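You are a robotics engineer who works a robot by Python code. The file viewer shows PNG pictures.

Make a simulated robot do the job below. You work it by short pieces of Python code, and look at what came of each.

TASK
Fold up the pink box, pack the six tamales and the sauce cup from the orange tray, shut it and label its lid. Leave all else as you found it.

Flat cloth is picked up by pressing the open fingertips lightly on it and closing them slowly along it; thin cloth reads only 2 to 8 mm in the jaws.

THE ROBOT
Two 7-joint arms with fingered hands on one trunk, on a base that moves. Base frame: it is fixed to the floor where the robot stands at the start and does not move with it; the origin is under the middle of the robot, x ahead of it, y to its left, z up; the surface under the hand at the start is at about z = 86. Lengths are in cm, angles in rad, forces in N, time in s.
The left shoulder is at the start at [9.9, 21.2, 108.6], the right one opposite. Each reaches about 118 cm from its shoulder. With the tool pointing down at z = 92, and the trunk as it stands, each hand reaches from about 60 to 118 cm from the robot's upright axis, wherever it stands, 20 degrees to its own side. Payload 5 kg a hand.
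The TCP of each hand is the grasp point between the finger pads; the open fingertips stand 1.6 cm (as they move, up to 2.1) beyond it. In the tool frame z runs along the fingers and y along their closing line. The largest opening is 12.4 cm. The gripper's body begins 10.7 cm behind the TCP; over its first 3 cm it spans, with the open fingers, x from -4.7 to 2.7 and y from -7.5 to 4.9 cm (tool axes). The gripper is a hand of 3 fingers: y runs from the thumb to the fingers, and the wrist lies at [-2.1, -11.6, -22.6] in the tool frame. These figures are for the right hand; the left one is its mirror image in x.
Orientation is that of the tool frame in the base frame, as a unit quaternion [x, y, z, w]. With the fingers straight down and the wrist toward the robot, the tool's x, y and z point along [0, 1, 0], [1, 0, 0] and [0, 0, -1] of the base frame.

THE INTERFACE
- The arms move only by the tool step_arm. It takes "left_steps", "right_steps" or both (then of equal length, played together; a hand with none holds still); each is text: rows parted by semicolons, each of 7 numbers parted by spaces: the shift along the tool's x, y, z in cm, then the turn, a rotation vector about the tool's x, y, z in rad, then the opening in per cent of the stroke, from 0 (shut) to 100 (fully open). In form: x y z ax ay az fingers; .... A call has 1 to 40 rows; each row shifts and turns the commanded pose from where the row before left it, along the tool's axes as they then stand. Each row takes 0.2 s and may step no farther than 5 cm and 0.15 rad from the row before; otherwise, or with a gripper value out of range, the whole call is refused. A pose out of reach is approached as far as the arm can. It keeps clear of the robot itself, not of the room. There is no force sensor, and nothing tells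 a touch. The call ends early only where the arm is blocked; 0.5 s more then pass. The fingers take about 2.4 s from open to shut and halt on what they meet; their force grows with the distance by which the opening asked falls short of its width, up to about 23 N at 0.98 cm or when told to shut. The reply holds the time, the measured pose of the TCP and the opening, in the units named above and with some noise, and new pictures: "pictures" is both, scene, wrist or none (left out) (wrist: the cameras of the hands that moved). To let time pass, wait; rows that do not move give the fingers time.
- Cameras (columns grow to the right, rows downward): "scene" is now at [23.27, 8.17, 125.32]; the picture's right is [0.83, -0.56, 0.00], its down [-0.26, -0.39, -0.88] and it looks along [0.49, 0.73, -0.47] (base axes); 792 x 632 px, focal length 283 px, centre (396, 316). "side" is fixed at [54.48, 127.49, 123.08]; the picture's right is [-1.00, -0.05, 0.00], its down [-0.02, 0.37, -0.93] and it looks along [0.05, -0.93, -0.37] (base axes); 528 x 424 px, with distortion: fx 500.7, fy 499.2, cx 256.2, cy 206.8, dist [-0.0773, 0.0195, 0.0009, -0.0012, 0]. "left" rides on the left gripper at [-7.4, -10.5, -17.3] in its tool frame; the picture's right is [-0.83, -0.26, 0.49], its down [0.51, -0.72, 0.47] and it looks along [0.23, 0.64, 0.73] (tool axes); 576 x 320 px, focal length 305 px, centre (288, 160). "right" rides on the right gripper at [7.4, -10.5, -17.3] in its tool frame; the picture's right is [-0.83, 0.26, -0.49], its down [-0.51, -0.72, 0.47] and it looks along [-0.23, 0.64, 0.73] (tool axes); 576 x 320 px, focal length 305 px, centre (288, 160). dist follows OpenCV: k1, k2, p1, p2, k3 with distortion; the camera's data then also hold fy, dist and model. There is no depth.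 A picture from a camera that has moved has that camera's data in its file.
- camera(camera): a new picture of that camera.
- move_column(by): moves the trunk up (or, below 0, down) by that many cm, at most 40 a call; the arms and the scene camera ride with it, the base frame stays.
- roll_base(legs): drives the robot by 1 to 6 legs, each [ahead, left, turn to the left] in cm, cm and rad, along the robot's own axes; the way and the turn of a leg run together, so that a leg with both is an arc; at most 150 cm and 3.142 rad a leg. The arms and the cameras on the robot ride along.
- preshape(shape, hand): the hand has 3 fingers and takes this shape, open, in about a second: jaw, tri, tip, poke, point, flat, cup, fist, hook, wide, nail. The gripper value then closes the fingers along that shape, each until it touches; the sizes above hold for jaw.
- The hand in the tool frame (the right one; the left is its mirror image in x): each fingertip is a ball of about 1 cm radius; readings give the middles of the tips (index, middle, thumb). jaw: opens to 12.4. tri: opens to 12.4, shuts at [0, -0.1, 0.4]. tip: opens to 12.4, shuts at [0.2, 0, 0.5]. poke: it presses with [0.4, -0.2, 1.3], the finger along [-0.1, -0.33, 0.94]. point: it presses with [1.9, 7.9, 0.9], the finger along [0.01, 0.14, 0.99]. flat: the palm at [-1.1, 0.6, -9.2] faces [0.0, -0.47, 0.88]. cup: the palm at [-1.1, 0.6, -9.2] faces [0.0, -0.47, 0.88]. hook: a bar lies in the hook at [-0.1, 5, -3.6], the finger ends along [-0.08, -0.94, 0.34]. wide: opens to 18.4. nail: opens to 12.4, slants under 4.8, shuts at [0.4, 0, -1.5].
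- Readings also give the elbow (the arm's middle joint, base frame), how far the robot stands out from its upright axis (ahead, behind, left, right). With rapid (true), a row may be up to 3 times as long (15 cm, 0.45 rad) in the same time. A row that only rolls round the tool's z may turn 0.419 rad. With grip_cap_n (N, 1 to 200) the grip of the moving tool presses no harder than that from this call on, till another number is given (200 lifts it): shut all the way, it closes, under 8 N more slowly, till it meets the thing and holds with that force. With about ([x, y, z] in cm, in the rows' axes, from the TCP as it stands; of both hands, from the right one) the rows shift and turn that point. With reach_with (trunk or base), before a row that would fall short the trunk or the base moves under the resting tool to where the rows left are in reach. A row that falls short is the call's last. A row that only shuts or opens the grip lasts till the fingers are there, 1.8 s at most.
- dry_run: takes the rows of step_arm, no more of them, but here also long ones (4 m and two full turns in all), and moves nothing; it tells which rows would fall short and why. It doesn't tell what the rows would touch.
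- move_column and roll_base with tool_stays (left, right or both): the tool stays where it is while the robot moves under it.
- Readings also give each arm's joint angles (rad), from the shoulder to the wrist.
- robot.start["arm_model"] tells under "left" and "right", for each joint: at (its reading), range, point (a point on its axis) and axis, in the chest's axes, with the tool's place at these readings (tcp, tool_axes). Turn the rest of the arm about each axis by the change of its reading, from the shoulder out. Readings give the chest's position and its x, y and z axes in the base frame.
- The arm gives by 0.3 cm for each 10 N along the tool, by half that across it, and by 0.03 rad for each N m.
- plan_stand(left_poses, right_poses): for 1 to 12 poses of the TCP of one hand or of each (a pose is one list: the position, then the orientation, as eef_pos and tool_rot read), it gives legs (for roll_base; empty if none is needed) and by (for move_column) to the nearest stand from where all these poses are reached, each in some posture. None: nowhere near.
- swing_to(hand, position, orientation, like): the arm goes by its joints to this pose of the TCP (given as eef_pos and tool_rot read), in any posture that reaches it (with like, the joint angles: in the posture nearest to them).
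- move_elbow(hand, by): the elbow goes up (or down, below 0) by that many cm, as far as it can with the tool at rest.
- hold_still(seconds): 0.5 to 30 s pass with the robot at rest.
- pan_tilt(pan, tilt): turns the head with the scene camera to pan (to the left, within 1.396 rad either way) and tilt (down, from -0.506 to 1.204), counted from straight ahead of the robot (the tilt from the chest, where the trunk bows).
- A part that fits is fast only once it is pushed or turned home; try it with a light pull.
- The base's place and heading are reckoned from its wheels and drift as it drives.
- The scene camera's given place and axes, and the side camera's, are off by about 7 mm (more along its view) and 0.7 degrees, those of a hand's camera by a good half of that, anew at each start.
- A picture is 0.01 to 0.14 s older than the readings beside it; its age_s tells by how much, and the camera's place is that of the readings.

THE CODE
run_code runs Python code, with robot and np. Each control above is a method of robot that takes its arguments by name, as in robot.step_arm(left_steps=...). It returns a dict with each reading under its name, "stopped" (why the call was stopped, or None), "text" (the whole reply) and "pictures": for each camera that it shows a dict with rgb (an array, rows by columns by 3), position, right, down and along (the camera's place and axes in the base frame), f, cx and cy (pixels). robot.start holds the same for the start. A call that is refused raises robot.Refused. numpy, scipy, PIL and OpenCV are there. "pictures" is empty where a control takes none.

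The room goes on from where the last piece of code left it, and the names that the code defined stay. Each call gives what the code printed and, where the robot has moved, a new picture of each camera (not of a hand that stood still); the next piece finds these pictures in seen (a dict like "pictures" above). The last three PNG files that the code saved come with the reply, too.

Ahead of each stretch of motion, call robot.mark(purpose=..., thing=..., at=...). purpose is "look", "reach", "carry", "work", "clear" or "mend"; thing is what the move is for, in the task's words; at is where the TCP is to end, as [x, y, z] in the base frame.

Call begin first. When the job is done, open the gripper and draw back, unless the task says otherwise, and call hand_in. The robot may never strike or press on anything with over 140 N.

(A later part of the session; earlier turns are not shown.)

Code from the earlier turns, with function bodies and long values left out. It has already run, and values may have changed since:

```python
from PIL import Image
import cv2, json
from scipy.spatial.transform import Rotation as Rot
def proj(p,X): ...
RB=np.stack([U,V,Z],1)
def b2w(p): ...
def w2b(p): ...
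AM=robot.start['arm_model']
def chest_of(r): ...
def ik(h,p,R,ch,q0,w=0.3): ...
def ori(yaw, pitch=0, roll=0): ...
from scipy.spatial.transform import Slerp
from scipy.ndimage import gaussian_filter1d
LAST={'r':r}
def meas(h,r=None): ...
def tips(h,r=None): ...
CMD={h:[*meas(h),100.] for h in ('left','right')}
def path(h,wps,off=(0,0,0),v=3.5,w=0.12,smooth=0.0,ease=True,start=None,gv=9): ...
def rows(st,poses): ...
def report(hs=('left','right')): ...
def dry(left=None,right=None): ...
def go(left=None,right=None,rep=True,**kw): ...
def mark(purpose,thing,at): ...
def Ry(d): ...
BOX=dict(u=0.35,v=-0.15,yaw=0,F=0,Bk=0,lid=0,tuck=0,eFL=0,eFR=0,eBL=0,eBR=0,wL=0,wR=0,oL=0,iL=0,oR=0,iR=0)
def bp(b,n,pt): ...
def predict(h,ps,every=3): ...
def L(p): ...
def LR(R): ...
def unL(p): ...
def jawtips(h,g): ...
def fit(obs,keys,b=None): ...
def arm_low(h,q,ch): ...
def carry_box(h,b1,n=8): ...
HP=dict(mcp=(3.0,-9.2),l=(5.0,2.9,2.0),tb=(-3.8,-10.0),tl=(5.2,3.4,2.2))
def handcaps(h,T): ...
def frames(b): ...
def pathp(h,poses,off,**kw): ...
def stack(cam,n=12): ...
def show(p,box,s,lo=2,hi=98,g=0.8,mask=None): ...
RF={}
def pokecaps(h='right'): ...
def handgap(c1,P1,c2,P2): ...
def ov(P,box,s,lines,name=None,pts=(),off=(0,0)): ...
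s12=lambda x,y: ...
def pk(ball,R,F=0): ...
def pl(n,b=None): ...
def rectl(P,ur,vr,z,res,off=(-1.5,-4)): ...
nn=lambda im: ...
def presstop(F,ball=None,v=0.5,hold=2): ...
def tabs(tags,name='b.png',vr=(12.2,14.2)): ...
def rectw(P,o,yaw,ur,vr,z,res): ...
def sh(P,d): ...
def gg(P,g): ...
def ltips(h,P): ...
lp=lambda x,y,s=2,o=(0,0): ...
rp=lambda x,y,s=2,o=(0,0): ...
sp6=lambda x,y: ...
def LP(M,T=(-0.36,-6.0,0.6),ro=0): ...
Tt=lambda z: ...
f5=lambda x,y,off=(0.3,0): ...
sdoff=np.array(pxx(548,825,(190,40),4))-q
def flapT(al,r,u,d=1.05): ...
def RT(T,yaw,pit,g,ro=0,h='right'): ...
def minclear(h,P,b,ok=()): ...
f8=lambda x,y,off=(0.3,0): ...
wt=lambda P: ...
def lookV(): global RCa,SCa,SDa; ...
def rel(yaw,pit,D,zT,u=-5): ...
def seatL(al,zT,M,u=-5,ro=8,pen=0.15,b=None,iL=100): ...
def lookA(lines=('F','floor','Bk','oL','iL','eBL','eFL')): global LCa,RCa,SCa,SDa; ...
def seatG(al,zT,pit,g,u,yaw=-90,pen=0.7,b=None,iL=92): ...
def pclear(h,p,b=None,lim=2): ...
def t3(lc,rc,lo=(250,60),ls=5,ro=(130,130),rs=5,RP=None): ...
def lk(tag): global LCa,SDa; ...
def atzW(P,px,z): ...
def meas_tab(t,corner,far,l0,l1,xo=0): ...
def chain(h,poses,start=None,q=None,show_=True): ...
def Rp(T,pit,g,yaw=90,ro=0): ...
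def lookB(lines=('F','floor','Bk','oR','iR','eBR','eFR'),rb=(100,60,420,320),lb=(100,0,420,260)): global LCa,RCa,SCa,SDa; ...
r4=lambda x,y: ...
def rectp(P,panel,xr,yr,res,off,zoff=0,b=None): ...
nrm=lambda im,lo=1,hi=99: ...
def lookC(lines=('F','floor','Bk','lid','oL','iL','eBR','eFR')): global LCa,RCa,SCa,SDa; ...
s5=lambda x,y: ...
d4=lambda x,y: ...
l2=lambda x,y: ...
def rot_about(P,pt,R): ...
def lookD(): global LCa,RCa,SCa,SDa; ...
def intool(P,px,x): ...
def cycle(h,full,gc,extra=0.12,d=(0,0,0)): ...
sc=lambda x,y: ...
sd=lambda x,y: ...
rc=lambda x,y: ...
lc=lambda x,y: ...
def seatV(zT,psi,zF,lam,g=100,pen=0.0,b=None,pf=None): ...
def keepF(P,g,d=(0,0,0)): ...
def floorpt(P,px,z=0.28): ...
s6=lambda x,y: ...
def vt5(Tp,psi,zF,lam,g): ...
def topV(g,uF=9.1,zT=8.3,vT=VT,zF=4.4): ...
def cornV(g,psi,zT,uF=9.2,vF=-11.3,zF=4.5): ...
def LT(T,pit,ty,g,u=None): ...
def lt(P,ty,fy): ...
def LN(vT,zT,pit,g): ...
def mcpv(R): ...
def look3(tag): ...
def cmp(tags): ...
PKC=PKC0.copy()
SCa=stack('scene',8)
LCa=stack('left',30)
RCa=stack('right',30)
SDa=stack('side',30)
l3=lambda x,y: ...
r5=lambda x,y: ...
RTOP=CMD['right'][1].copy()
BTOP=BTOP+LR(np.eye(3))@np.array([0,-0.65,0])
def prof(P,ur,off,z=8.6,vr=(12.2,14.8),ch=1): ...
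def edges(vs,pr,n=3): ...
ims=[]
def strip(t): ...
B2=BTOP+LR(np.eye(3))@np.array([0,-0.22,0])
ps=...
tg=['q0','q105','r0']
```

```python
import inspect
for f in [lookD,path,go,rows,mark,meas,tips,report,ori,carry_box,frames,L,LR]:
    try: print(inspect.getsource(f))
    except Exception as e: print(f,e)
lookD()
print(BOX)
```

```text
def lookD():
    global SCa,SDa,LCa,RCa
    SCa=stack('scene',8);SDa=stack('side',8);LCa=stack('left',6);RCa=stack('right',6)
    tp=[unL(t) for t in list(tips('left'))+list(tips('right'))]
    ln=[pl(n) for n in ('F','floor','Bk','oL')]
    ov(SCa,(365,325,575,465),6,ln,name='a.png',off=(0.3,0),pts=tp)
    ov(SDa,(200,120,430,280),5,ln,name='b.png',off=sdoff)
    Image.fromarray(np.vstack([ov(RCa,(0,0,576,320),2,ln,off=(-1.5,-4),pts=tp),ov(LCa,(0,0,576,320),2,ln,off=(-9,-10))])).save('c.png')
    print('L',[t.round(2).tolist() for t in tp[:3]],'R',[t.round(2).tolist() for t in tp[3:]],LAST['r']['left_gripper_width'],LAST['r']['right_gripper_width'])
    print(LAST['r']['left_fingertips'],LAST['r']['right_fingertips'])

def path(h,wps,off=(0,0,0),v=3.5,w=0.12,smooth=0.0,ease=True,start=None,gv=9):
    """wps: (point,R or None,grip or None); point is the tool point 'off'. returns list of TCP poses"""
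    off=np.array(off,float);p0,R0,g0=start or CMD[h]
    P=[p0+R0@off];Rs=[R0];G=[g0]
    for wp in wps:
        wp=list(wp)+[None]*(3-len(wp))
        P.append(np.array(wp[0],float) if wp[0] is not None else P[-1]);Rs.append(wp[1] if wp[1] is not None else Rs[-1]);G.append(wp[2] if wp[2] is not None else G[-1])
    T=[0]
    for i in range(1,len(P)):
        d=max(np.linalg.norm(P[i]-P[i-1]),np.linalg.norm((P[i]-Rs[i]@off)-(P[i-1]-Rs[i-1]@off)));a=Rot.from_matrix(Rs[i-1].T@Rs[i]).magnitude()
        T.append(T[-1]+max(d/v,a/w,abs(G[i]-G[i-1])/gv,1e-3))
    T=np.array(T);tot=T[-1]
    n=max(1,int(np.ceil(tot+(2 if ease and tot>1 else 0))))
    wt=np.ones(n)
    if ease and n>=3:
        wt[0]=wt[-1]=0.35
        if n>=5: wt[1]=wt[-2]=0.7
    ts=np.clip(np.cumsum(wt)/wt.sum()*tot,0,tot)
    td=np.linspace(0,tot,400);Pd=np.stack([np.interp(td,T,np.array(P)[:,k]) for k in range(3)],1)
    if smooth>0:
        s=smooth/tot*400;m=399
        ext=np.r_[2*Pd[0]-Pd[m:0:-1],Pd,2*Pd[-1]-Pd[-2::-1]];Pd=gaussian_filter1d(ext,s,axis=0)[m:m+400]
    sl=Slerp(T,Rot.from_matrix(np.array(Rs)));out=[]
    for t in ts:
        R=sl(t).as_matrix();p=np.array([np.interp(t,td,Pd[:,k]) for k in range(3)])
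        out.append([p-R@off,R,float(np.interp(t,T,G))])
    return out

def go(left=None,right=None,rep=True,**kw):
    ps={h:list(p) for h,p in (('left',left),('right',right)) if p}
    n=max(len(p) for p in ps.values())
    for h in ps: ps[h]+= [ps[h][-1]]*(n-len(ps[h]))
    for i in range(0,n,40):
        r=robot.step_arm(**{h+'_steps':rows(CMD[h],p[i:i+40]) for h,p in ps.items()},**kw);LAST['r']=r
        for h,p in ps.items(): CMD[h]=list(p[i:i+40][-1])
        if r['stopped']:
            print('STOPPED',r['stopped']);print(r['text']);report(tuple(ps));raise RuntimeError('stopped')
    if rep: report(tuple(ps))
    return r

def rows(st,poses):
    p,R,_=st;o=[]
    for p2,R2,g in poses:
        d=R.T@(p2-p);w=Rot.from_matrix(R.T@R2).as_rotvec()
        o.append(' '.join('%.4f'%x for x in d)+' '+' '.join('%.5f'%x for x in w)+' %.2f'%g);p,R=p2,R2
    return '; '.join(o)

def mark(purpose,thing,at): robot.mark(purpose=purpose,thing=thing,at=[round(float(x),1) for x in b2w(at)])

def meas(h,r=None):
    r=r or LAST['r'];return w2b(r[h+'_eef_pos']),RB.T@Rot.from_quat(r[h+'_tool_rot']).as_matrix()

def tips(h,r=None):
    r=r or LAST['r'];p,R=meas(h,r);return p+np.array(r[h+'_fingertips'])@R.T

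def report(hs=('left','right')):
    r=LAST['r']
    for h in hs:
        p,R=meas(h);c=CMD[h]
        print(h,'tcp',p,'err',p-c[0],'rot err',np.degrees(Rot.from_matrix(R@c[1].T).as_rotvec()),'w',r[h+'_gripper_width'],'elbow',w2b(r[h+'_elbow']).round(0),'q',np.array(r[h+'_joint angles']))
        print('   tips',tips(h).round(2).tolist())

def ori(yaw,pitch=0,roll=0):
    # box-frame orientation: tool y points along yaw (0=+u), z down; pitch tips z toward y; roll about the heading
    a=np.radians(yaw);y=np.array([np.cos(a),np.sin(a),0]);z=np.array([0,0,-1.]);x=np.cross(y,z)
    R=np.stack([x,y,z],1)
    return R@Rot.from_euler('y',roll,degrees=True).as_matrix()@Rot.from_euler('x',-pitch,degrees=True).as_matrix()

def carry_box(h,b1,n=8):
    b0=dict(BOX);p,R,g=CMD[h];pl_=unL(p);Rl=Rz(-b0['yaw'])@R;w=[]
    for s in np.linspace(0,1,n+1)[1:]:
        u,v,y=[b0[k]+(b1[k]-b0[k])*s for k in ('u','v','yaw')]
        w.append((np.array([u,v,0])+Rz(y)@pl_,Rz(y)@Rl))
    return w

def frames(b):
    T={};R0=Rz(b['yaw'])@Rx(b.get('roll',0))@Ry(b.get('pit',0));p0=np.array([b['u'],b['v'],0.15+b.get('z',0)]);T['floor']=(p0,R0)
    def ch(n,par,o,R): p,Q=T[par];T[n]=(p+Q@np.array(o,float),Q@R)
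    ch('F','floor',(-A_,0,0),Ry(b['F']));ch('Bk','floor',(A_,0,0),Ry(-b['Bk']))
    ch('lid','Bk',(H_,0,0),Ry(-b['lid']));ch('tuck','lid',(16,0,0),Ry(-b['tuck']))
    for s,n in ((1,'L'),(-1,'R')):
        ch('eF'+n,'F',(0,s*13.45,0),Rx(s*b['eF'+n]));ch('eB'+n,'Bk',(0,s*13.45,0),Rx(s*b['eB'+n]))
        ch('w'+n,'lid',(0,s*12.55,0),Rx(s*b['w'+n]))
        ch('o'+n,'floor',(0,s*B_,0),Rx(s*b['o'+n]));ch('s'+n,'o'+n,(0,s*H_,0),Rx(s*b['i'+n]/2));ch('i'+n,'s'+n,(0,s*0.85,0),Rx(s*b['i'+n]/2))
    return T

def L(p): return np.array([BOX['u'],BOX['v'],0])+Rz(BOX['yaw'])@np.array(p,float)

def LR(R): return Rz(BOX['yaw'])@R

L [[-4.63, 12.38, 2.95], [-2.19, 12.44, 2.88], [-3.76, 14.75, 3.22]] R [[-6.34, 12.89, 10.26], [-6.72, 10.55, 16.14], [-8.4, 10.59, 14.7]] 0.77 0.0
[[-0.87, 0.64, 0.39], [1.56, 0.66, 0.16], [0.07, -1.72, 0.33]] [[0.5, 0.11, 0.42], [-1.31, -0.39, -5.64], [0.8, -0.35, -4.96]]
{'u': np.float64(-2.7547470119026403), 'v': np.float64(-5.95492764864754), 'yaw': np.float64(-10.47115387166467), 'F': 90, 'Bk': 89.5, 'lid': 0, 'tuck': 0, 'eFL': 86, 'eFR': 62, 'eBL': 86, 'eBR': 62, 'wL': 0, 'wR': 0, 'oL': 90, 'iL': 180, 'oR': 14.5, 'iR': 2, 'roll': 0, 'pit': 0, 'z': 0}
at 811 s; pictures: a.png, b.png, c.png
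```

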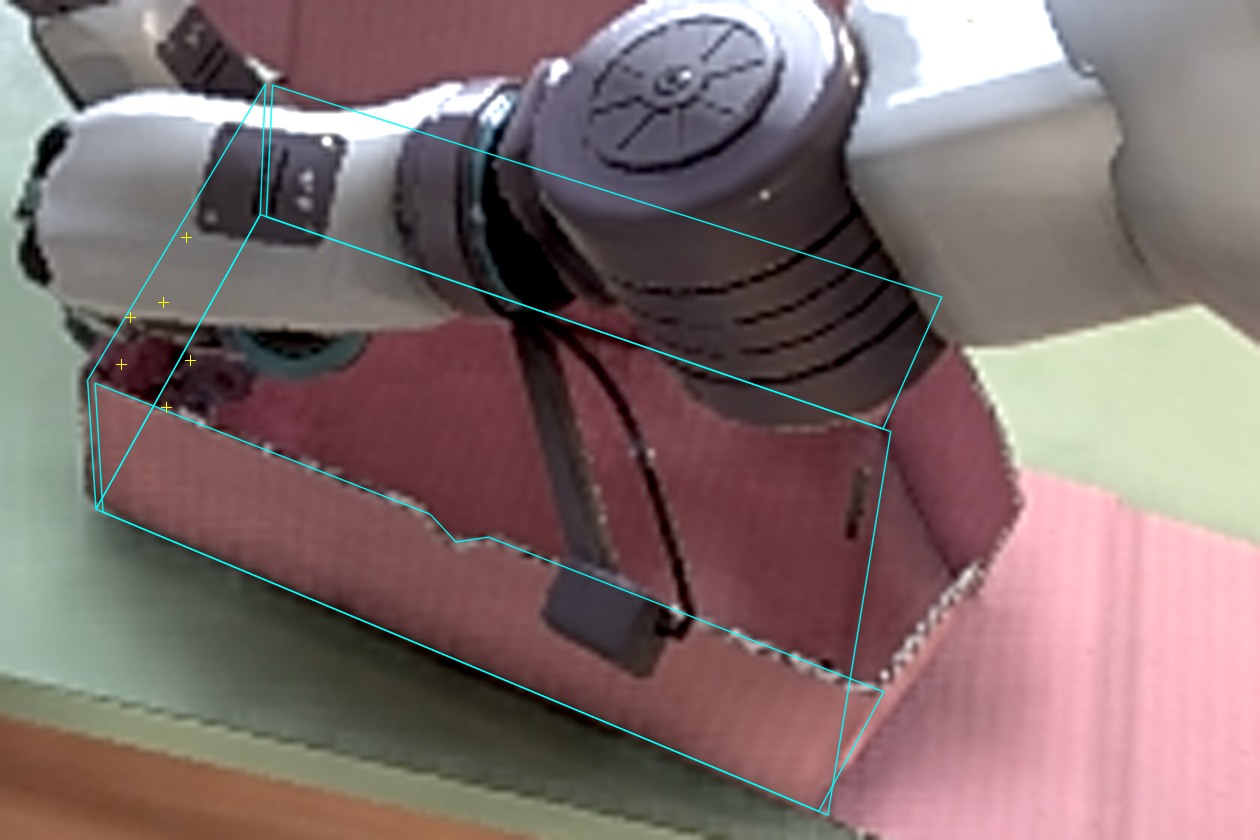

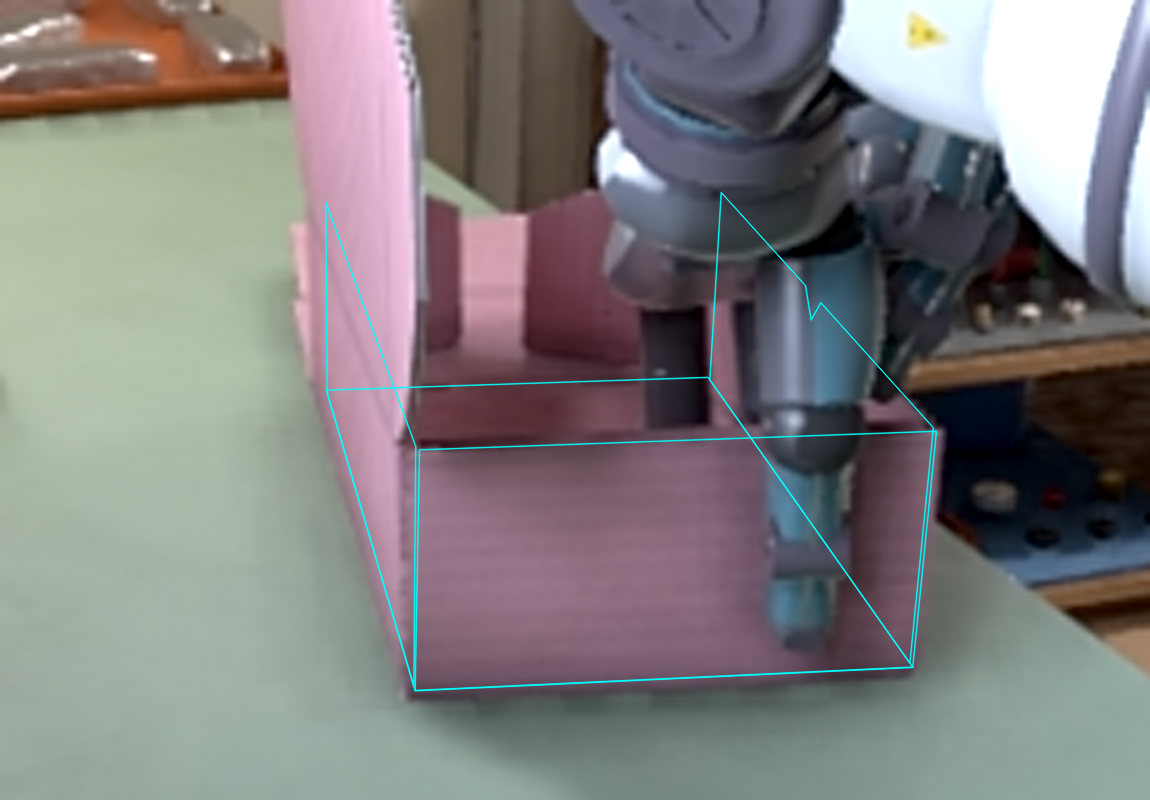

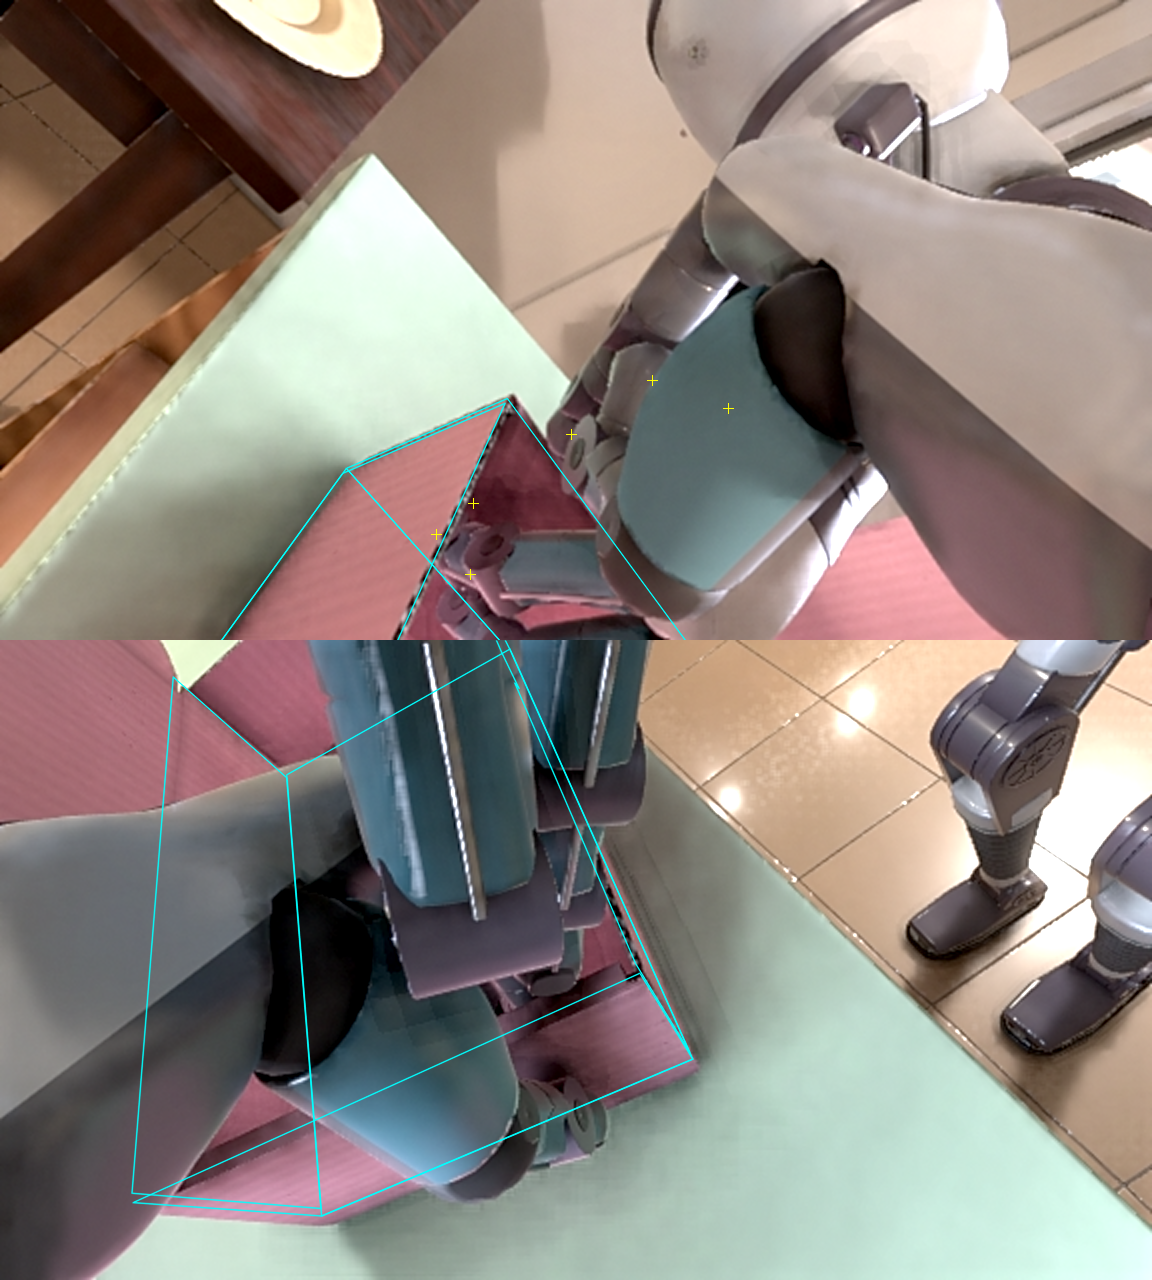

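```python
report()
am=robot.start['arm_model']['right'];print([j['range'] for j in am['joints']] if 'joints' in am else am.keys())
```

```text
left tcp [-4.07  7.51  3.32] err [ 0.04 -0.16  0.29] rot err [-0.07 -0.02 -0.37] w 0.77 elbow [-28.  47.  21.] q [ 1.28  0.79 -1.    1.85  1.57 -1.46 -0.77]
   tips [[-5.06, 7.06, 2.95], [-2.65, 6.68, 2.88], [-3.77, 9.24, 3.22]]
right tcp [-6.35  7.62 10.8 ] err [ 0.25 -0.39  0.08] rot err [ 0.   -0.34 -0.27] w 0.0 elbow [-14. -46.  53.] q [ 2.27  0.47 -2.26  2.17 -0.08 -0.34  1.29]
   tips [[-6.64, 7.87, 10.26], [-7.45, 5.64, 16.14], [-9.09, 5.98, 14.7]]
dict_keys(['at', 'range', 'point', 'axis', 'slides', 'tcp', 'tool_axes'])
at 811 s; pictures: none, as the robot has not moved
```

```python
print(np.array(AM['right']['range']).round(2).tolist()); print(HP)
B1=dict(BOX,u=-0.8,v=-5.7,yaw=-4)
BOX0=dict(BOX);BOX.update(B1)
def Fp(F,pit,g,yaw=90,ro=0):
    "pose with the mean of the two finger tips at F (local)"
    R=Ry(-ro)@ori(yaw,pit);J=jawtips('right',g);return [L(np.array(F,float)-R@(J[0]+J[1])/2),LR(R),g]
test={'ear0':Fp((0.6,-19,4),20,20),'ear1':Fp((0.4,-13,4),20,20),'under':Fp((-2,-30,2.6),45,0),'up':Fp((-3.5,-15,12.8),55,36),'f90':Rp((-3.9,-14.9,6),37,30),'pinch':Rp((-3.9,-14.8,2.9),-8,0)}
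BOX.update(BOX0)
r=LAST['r'];ch=chest_of(r)
out=chain('right',list(test.values()))
for k,o in zip(test,out): print(k,o)
rng=np.random.default_rng(0);rg=np.array(AM['right']['range'])
for k in ('under','up','pinch'):
    P=test[k];S=[]
    for i in range(40):
        q,e,m=ik('right',b2w(P[0]),RB@P[1],ch,rng.uniform(rg[:,0],rg[:,1]),w=0.01)
        if e<0.05: S.append((round(arm_low('right',q,ch)[1][2]),round(m,2),q.round(2).tolist()))
    print(k);[print('  ',s) for s in sorted(S)[::3]]
```

```text
[[-1.15, 2.97], [-0.4, 2.57], [-2.57, 2.57], [0.03, 2.51], [-2.86, 2.86], [-2.01, 2.01], [-3.0, 3.0]]
{'mcp': (4.6, -8.8), 'l': (5.6, 3.0, 2.2), 'tb': (-3.8, -10.0), 'tl': (5.2, 3.4, 2.2)}
ear0 (np.float64(0.13), np.float64(0.0), [2.24, 1.02, -2.43, 1.8, -0.13, 0.64, 1.24], [[-10.0, -53.0, 29.0], [-30.0, -66.0, 47.0], [-1.0, -46.0, 21.0]])
ear1 (np.float64(0.15), np.float64(0.0), [2.21, 0.94, -2.39, 1.84, -0.1, 0.54, 1.26], [[-8.0, -48.0, 29.0], [-27.0, -64.0, 47.0], [-1.0, -40.0, 21.0]])
under (np.float64(0.22), np.float64(0.0), [1.9, 1.19, -2.22, 1.56, 0.17, 1.13, 0.84], [[-15.0, -65.0, 19.0], [-37.0, -70.0, 39.0], [-5.0, -61.0, 10.0]])
up (np.float64(0.36), np.float64(0.0), [1.89, 1.15, -2.12, 1.8, 0.35, 0.97, 0.79], [[-14.0, -56.0, 22.0], [-35.0, -69.0, 39.0], [-5.0, -48.0, 14.0]])
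f90 (np.float64(0.3), np.float64(0.0), [2.08, 1.06, -2.26, 1.92, 0.17, 0.63, 0.98], [[-13.0, -50.0, 27.0], [-31.0, -67.0, 43.0], [-5.0, -41.0, 19.0]])
pinch (np.float64(0.0), np.float64(0.01), [2.43, 0.67, -2.57, 2.02, -0.99, 0.38, 2.33], [[-8.0, -37.0, 37.0], [-21.0, -55.0, 57.0], [-4.0, -28.0, 27.0]])
under
   (-1, np.float64(0.0), [0.64, 0.26, 0.47, 1.56, -1.46, 2.01, 1.87])
   (0, np.float64(0.12), [0.6, 0.36, 0.36, 1.56, -1.35, 1.89, 1.85])
   (4, np.float64(0.36), [0.53, 0.59, 0.13, 1.56, 2.02, -1.64, -1.38])
   (11, np.float64(0.57), [0.53, 0.82, -0.12, 1.56, 2.25, -1.44, -1.51])
   (30, np.float64(0.87), [1.13, 1.23, -1.21, 1.56, -0.23, 1.14, 1.15])
   (39, np.float64(0.35), [1.89, 1.19, -2.22, 1.56, 0.17, 1.13, 0.84])
   (41, np.float64(0.0), [2.03, 1.14, -2.42, 1.56, -2.86, -1.15, -2.38])
   (41, np.float64(0.01), [-1.14, 1.99, 0.76, 1.56, 0.26, 1.15, 0.77])
   (46, np.float64(0.0), [2.11, 0.15, 2.56, 1.56, 1.46, 2.01, 0.08])
   (47, np.float64(0.24), [-0.91, 2.17, 0.33, 1.56, -2.58, -1.24, -2.59])
up
   (-3, np.float64(0.24), [0.59, 0.16, 0.32, 1.8, 1.8, -1.76, -1.09])
   (-1, np.float64(0.45), [0.54, 0.35, 0.16, 1.8, 1.95, -1.56, -1.15])
   (17, np.float64(0.71), [0.69, 0.99, -0.53, 1.8, -0.52, 1.02, 1.52])
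   (24, np.float64(0.0), [0.92, 1.12, -0.87, 1.8, 2.86, -0.95, -1.82])
   (29, np.float64(0.71), [1.23, 1.19, -1.29, 1.8, -0.05, 0.92, 1.13])
   (38, np.float64(0.0), [1.79, 1.17, -2.0, 1.8, -2.86, -0.95, -2.3])
   (42, np.float64(0.19), [2.05, 1.1, -2.34, 1.8, -2.67, -1.0, -2.46])
   (49, np.float64(0.3), [-0.85, 2.24, 0.39, 1.8, -2.38, -1.15, -2.69])
pinch
   (1, np.float64(0.0), [0.75, 0.27, -0.18, 2.02, -2.22, 2.01, 2.29])
   (15, np.float64(0.49), [1.02, 0.76, -0.72, 2.02, 1.31, -1.48, -0.6])
   (17, np.float64(0.49), [1.07, 0.8, -0.79, 2.02, 1.33, -1.42, -0.58])
   (33, np.float64(0.39), [1.64, 0.97, -1.52, 2.02, -1.59, 1.0, 2.62])
   (41, np.float64(0.49), [1.93, 0.94, -1.89, 2.02, 1.66, -0.82, -0.53])
   (56, np.float64(0.13), [-0.74, 2.44, 0.62, 2.02, 2.08, -0.41, -0.75])
   (61, np.float64(0.0), [-0.64, 2.57, 0.46, 2.02, -0.69, 0.29, 2.09])
at 811 s; pictures: none, as the robot has not moved
```

```python
B1=dict(BOX0,u=-0.8,v=-5.9,yaw=-5)
wl=carry_box('left',B1,4);pL=path('left',wl,v=0.35,w=0.018);print(len(pL),chain('left',[pL[-1]]))
c=CMD['right'];BOX.update(B1)
H0=Fp((1.0,-21.5,13),30,100);BOX.update(BOX0)
sl=Slerp([0,1],Rot.from_matrix([c[1],H0[1]]))
w1=[L((-7.6,9.5,14.0)),c[1],100];w2=[L((-6,-8,17)),sl(0.5).as_matrix(),100]
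H0[0]=H0[0]+np.array([0,0,4.5])
pR=path('right',[w1,w2,H0],v=3.6,w=0.1,smooth=1.0)
cL=handcaps('left',jawtips('left',0))
print(len(pR),[handgap(pokecaps(),p,cL,CMD['left'])[0] for p in pR[:6]],[pclear('right',p,lim=2) for p in pR])
predict('right',pR,4)
dry(right=pR);dry(left=pL)
```

```text
8 [(np.float64(0.59), np.float64(0.0), [1.26, 0.79, -0.99, 1.86, 1.54, -1.42, -0.69], [[-7.0, 26.0, 24.0], [-28.0, 48.0, 21.0], [2.0, 16.0, 27.0]])]
15 [1.36, 1.11, 1.76, 3.95, 6.36, 9.27] [{'f0-F': 1.7, 'f0-oL': 1.8, 'f0-sL': 1.4, 'f0-iL': 1.5}, {}, {}, {}, {}, {}, {}, {}, {}, {}, {}, {}, {}, {}, {}]
0 [-7.   7.2 11.4] [ 2.28  0.49 -2.27  2.19 -0.08 -0.33  1.29] e 0.00 m 0.30 bulb,elb,wr [-13. -22.  37.] [-15. -47.  54.] [-13. -10.  29.]
4 [-9.3 -4.1 15.5] [ 2.4   0.8  -2.35  2.29 -0.1  -0.08  1.28] e 0.00 m 0.22 bulb,elb,wr [-16. -34.  40.] [-24. -59.  55.] [-14. -23.  32.]
8 [ -8.4 -17.4  16.4] [ 2.51  1.09 -2.49  2.18 -0.12  0.36  1.27] e 0.00 m 0.08 bulb,elb,wr [-17. -48.  39.] [-35. -68.  53.] [-11. -37.  32.]
12 [ -3.8 -30.4  14.8] [ 2.47  1.19 -2.51  1.88 -0.07  0.78  1.24] e 0.00 m 0.05 bulb,elb,wr [-14. -58.  36.] [-38. -70.  50.] [ -4. -52.  29.]
14 [ -2.6 -33.8  14.4] [ 2.45  1.19 -2.51  1.78 -0.04  0.89  1.23] e 0.00 m 0.06 bulb,elb,wr [-13. -61.  35.] [-38. -70.  49.] [ -2. -55.  28.]
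right 15 every row is in reach
right fingertips at the last pose, as now bent (base frame): [[57.3, 15.0, 100.1], [59.9, 12.1, 105.0], [57.8, 11.9, 104.5]]
left 8 every row is in reach
left fingertips at the last pose, as now bent (base frame): [[42.9, 53.1, 88.7], [45.4, 53.7, 88.6], [43.2, 55.7, 89.0]]
at 811 s; pictures: scene, side
```

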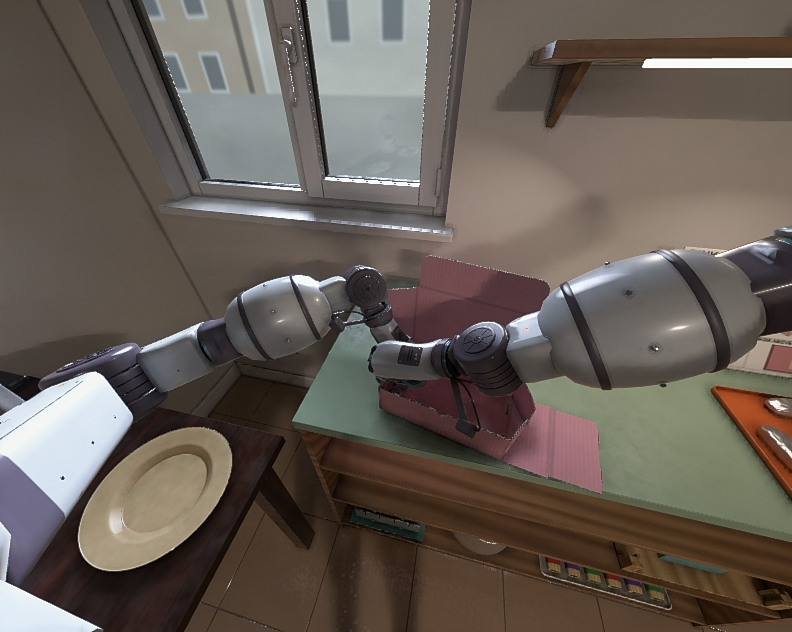

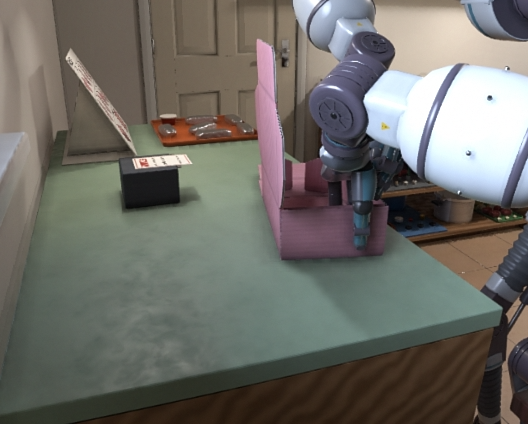

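```python
mark('reach','right ears of the pink box',H0[0])
go(right=pR,left=[CMD['left']]*4+pL)
BOX.update(B1)
LAST['r']=robot.preshape(shape='jaw',hand='right');CMD['right'][2]=100
def lookR(lines=('F','floor','Bk','oR','iR','eBR','eFR'),sb=(440,340,640,510),rb=(0,0,576,320),db=(200,110,420,280)):
    global SCa,SDa,LCa,RCa
    SCa=stack('scene',8);SDa=stack('side',8);LCa=stack('left',6);RCa=stack('right',8)
    tp=[unL(t) for t in list(tips('left'))+list(tips('right'))]
    ln=[pl(n) for n in lines]
    ov(SCa,sb,max(1,1250//(sb[2]-sb[0])),ln,name='a.png',off=(0.3,0),pts=tp)
    ov(SDa,db,5,ln,name='b.png',off=sdoff,pts=tp)
    ov(RCa,rb,max(2,1250//(rb[2]-rb[0])),ln,name='c.png',off=(-1.5,-4),pts=tp)
    print('L',[t.round(2).tolist() for t in tp[:3]],'R',[t.round(2).tolist() for t in tp[3:]],LAST['r']['left_gripper_width'],LAST['r']['right_gripper_width'],LAST['r']['right_fingertips'])
BOX.update(eFR=76)
lookR(sb=(370,330,620,500))
```

```text
left tcp [-3.28  7.33  3.  ] err [ 0.16 -0.21 -0.03] rot err [-0.21  0.11 -0.03] w 0.84 elbow [-28.  47.  21.] q [ 1.26  0.79 -0.99  1.85  1.54 -1.42 -0.69]
   tips [[-4.42, 7.12, 2.84], [-1.65, 6.53, 2.57], [-3.33, 9.27, 2.97]]
right tcp [ -2.75 -34.27  14.3 ] err [-0.15 -0.48 -0.06] rot err [ 0.2  -0.13 -0.26] w 0.0 elbow [-41. -72.  44.] q [ 2.13  1.29 -2.09  1.78 -0.27  0.92  1.41]
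   tips [[-3.22, -33.92, 13.99], [-1.74, -37.55, 18.98], [-3.81, -36.98, 18.41]]
L [[-4.74, 12.65, 2.84], [-1.93, 12.31, 2.57], [-3.84, 14.89, 2.97]] R [[-0.29, -22.4, 17.23], [2.17, -22.37, 17.22], [0.43, -34.26, 10.52]] 0.84 11.66 [[0.83, 6.69, 0.46], [-1.63, 6.72, 0.49], [0.07, -6.93, 0.32]]
at 816 s; pictures: scene, right, left, side, a.png, b.png, c.png
```

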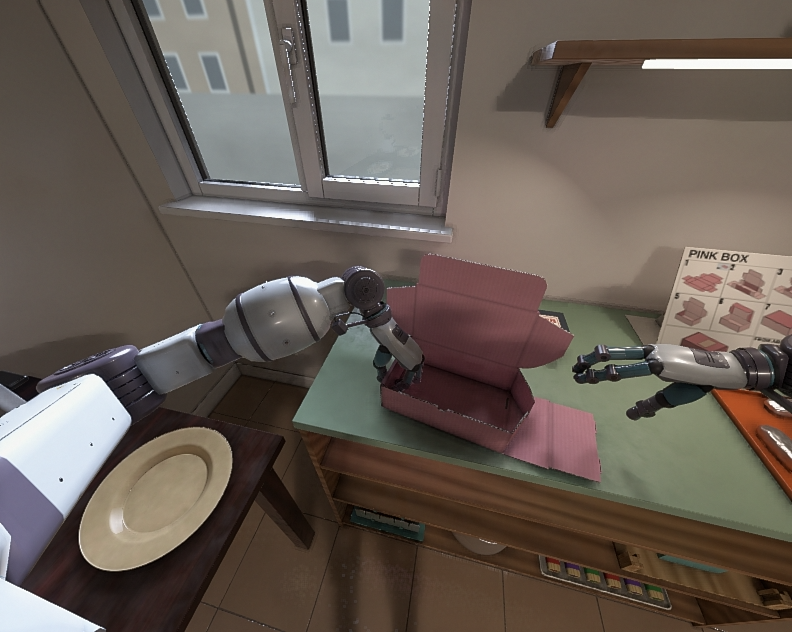

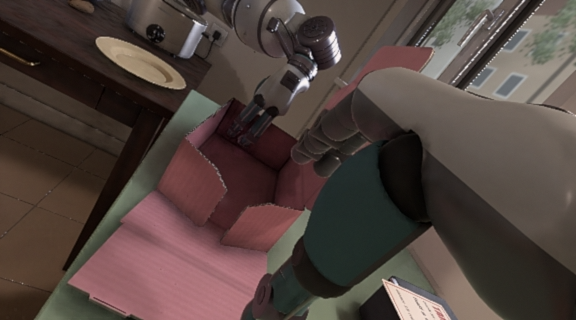

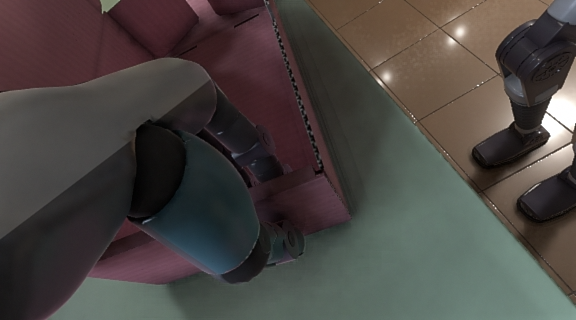

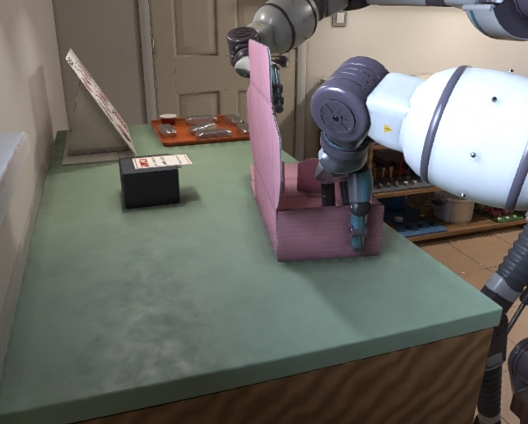

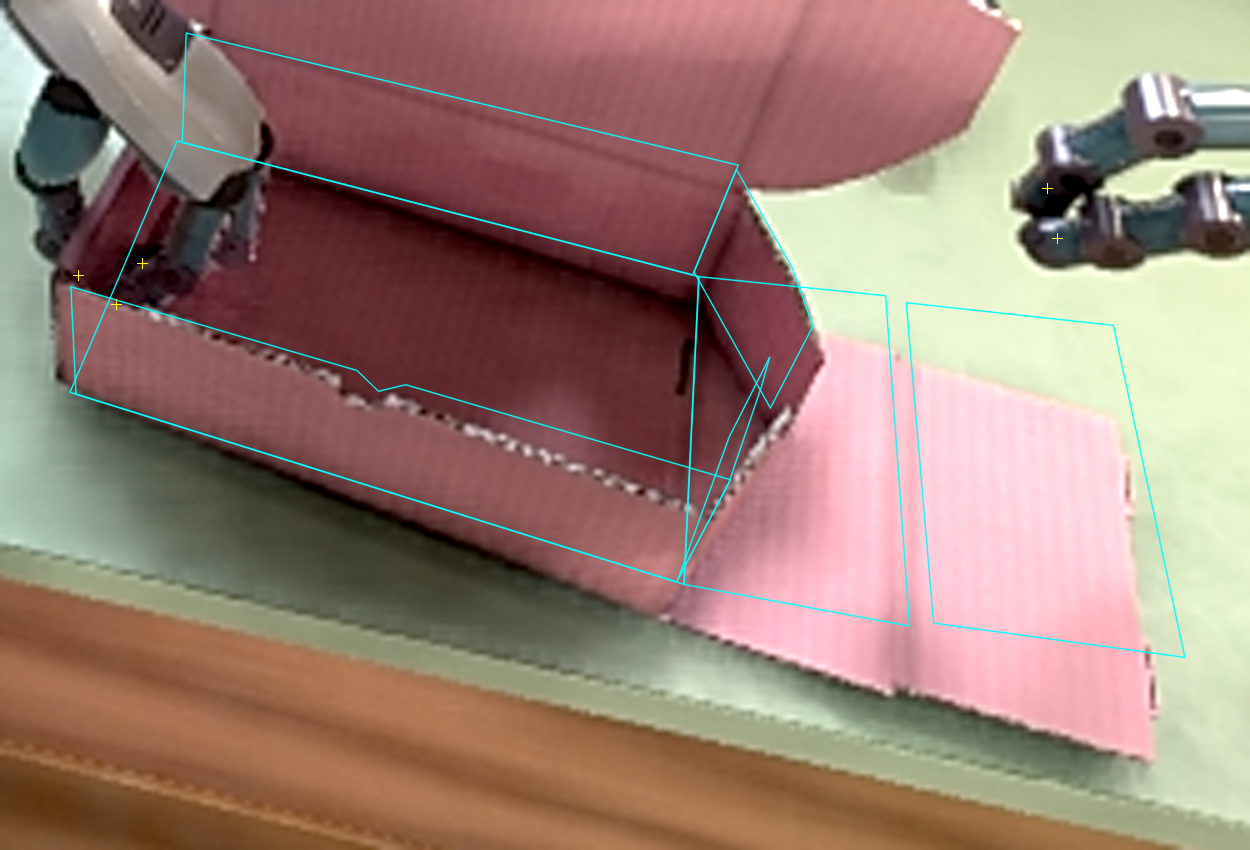

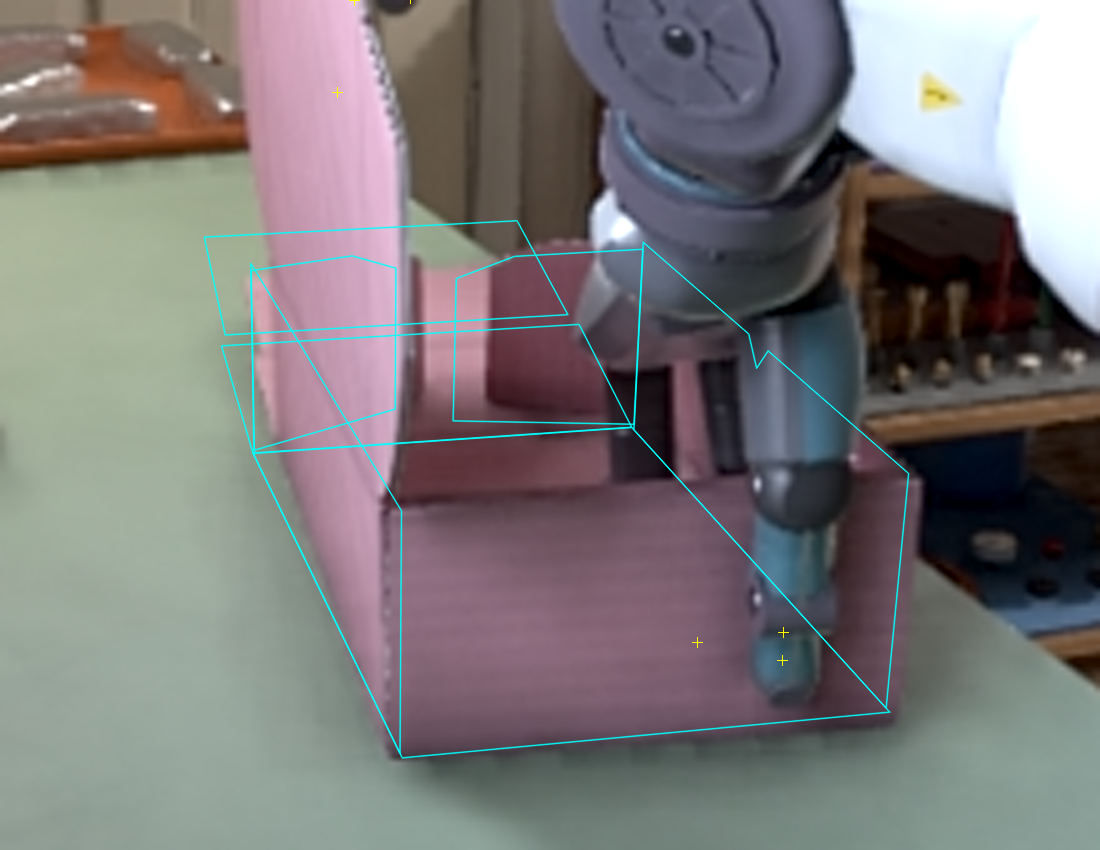

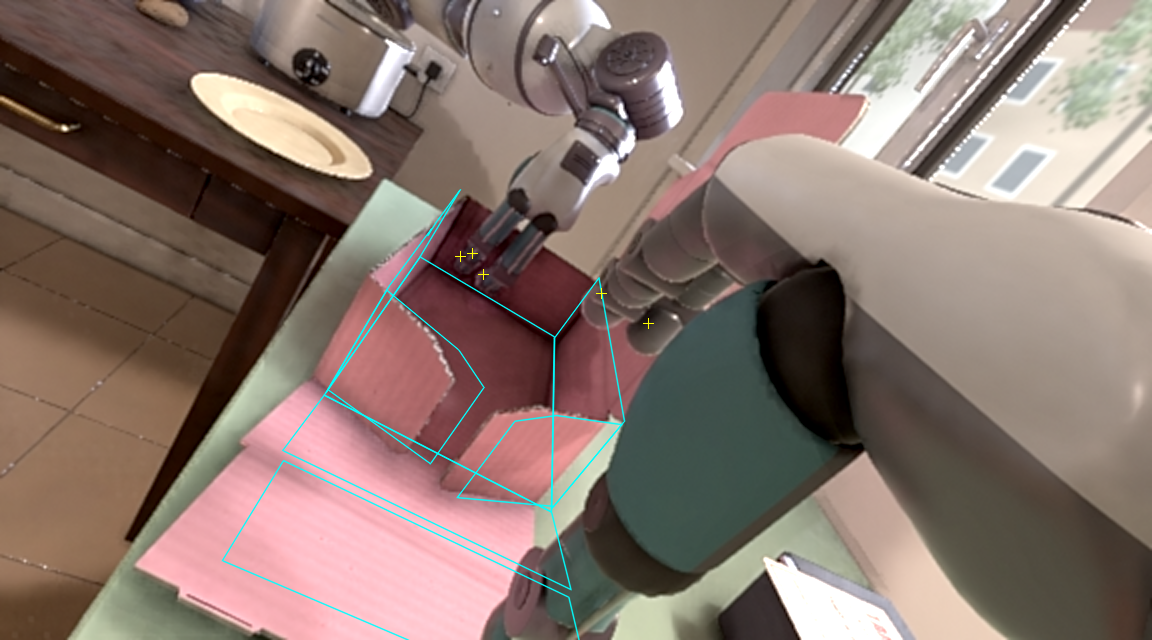

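```python
def px(x,y,o,s,off): return ((x+0.5)/s-0.5+o[0]-off[0],(y+0.5)/s-0.5+o[1]-off[1])
S_=lambda x,y:px(x,y,(370,330),5,(0.3,0));D_=lambda x,y:px(x,y,(200,110),5,sdoff);R_=lambda x,y:px(x,y,(0,0),2,(-1.5,-4))
obs=[(SCa,('floor',(-8.3,13.85)),S_(62,382)),(SCa,('floor',(-8.3,-13.75)),S_(668,617)),(SCa,('F',(-8.3,-13.45)),S_(712,513)),(SCa,('floor',(8.1,-13.5)),S_(698,305)),(SCa,('Bk',(8.3,-13.45)),S_(742,190)),
(SCa,('oR',(-8.2,-8.3)),S_(895,694)),(SCa,('iR',(-7.6,-8.15)),S_(1152,759)),(SCa,('iR',(7.6,-8.15)),S_(1115,420)),
(SDa,('floor',(8.3,13.85)),D_(387,757)),(SDa,('floor',(-8.3,13.85)),D_(897,720)),
(RCa,('floor',(-8.2,-13.75)),R_(318,381)),(RCa,('oR',(-8.2,-8.3)),R_(240,443)),(RCa,('iR',(-7.6,-8.15)),R_(135,568))]
BOX.update(fit(obs,['u','v','yaw','oR','iR','F','Bk']))
for p,m,q in obs: print(m,(proj(p,b2w(bp(BOX,*m)))-q).round(1))
ln=[pl(n) for n in ('F','floor','Bk','oR','iR','eBR','eFR')]
ov(RCa,(50,120,330,320),5,ln,name='a.png',off=(-1.5,-4))
Image.fromarray(show(RCa,(140,120,320,270),8,hi=99)).save('b.png')
Image.fromarray(np.hstack([ov(LCa,(60,0,300,80),5,ln,off=(-9,-10))])).save('c.png')
```

```text
{'u': -1.2, 'v': -5.6, 'yaw': -8.6, 'oR': 5.4, 'iR': 4.2, 'F': 87.5, 'Bk': 90.7} res 4.8
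('floor', (-8.3, 13.85)) [-1.3 -0.3]
('floor', (-8.3, -13.75)) [-1.2 -1.4]
('F', (-8.3, -13.45)) [-1.1 -0.1]
('floor', (8.1, -13.5)) [-0.1 -1.2]
('Bk', (8.3, -13.45)) [0.2 0. ]
('oR', (-8.2, -8.3)) [-2.  -2.6]
('iR', (-7.6, -8.15)) [ 1.2 -2.7]
('iR', (7.6, -8.15)) [ 0.1 -3.1]
('floor', (8.3, 13.85)) [-0.5 -0.3]
('floor', (-8.3, 13.85)) [-1.4  0.8]
('floor', (-8.2, -13.75)) [-4.8 -1.5]
('oR', (-8.2, -8.3)) [0.1 0.7]
('iR', (-7.6, -8.15)) [-1.7  0.5]
at 816 s; pictures: a.png, b.png, c.png
```

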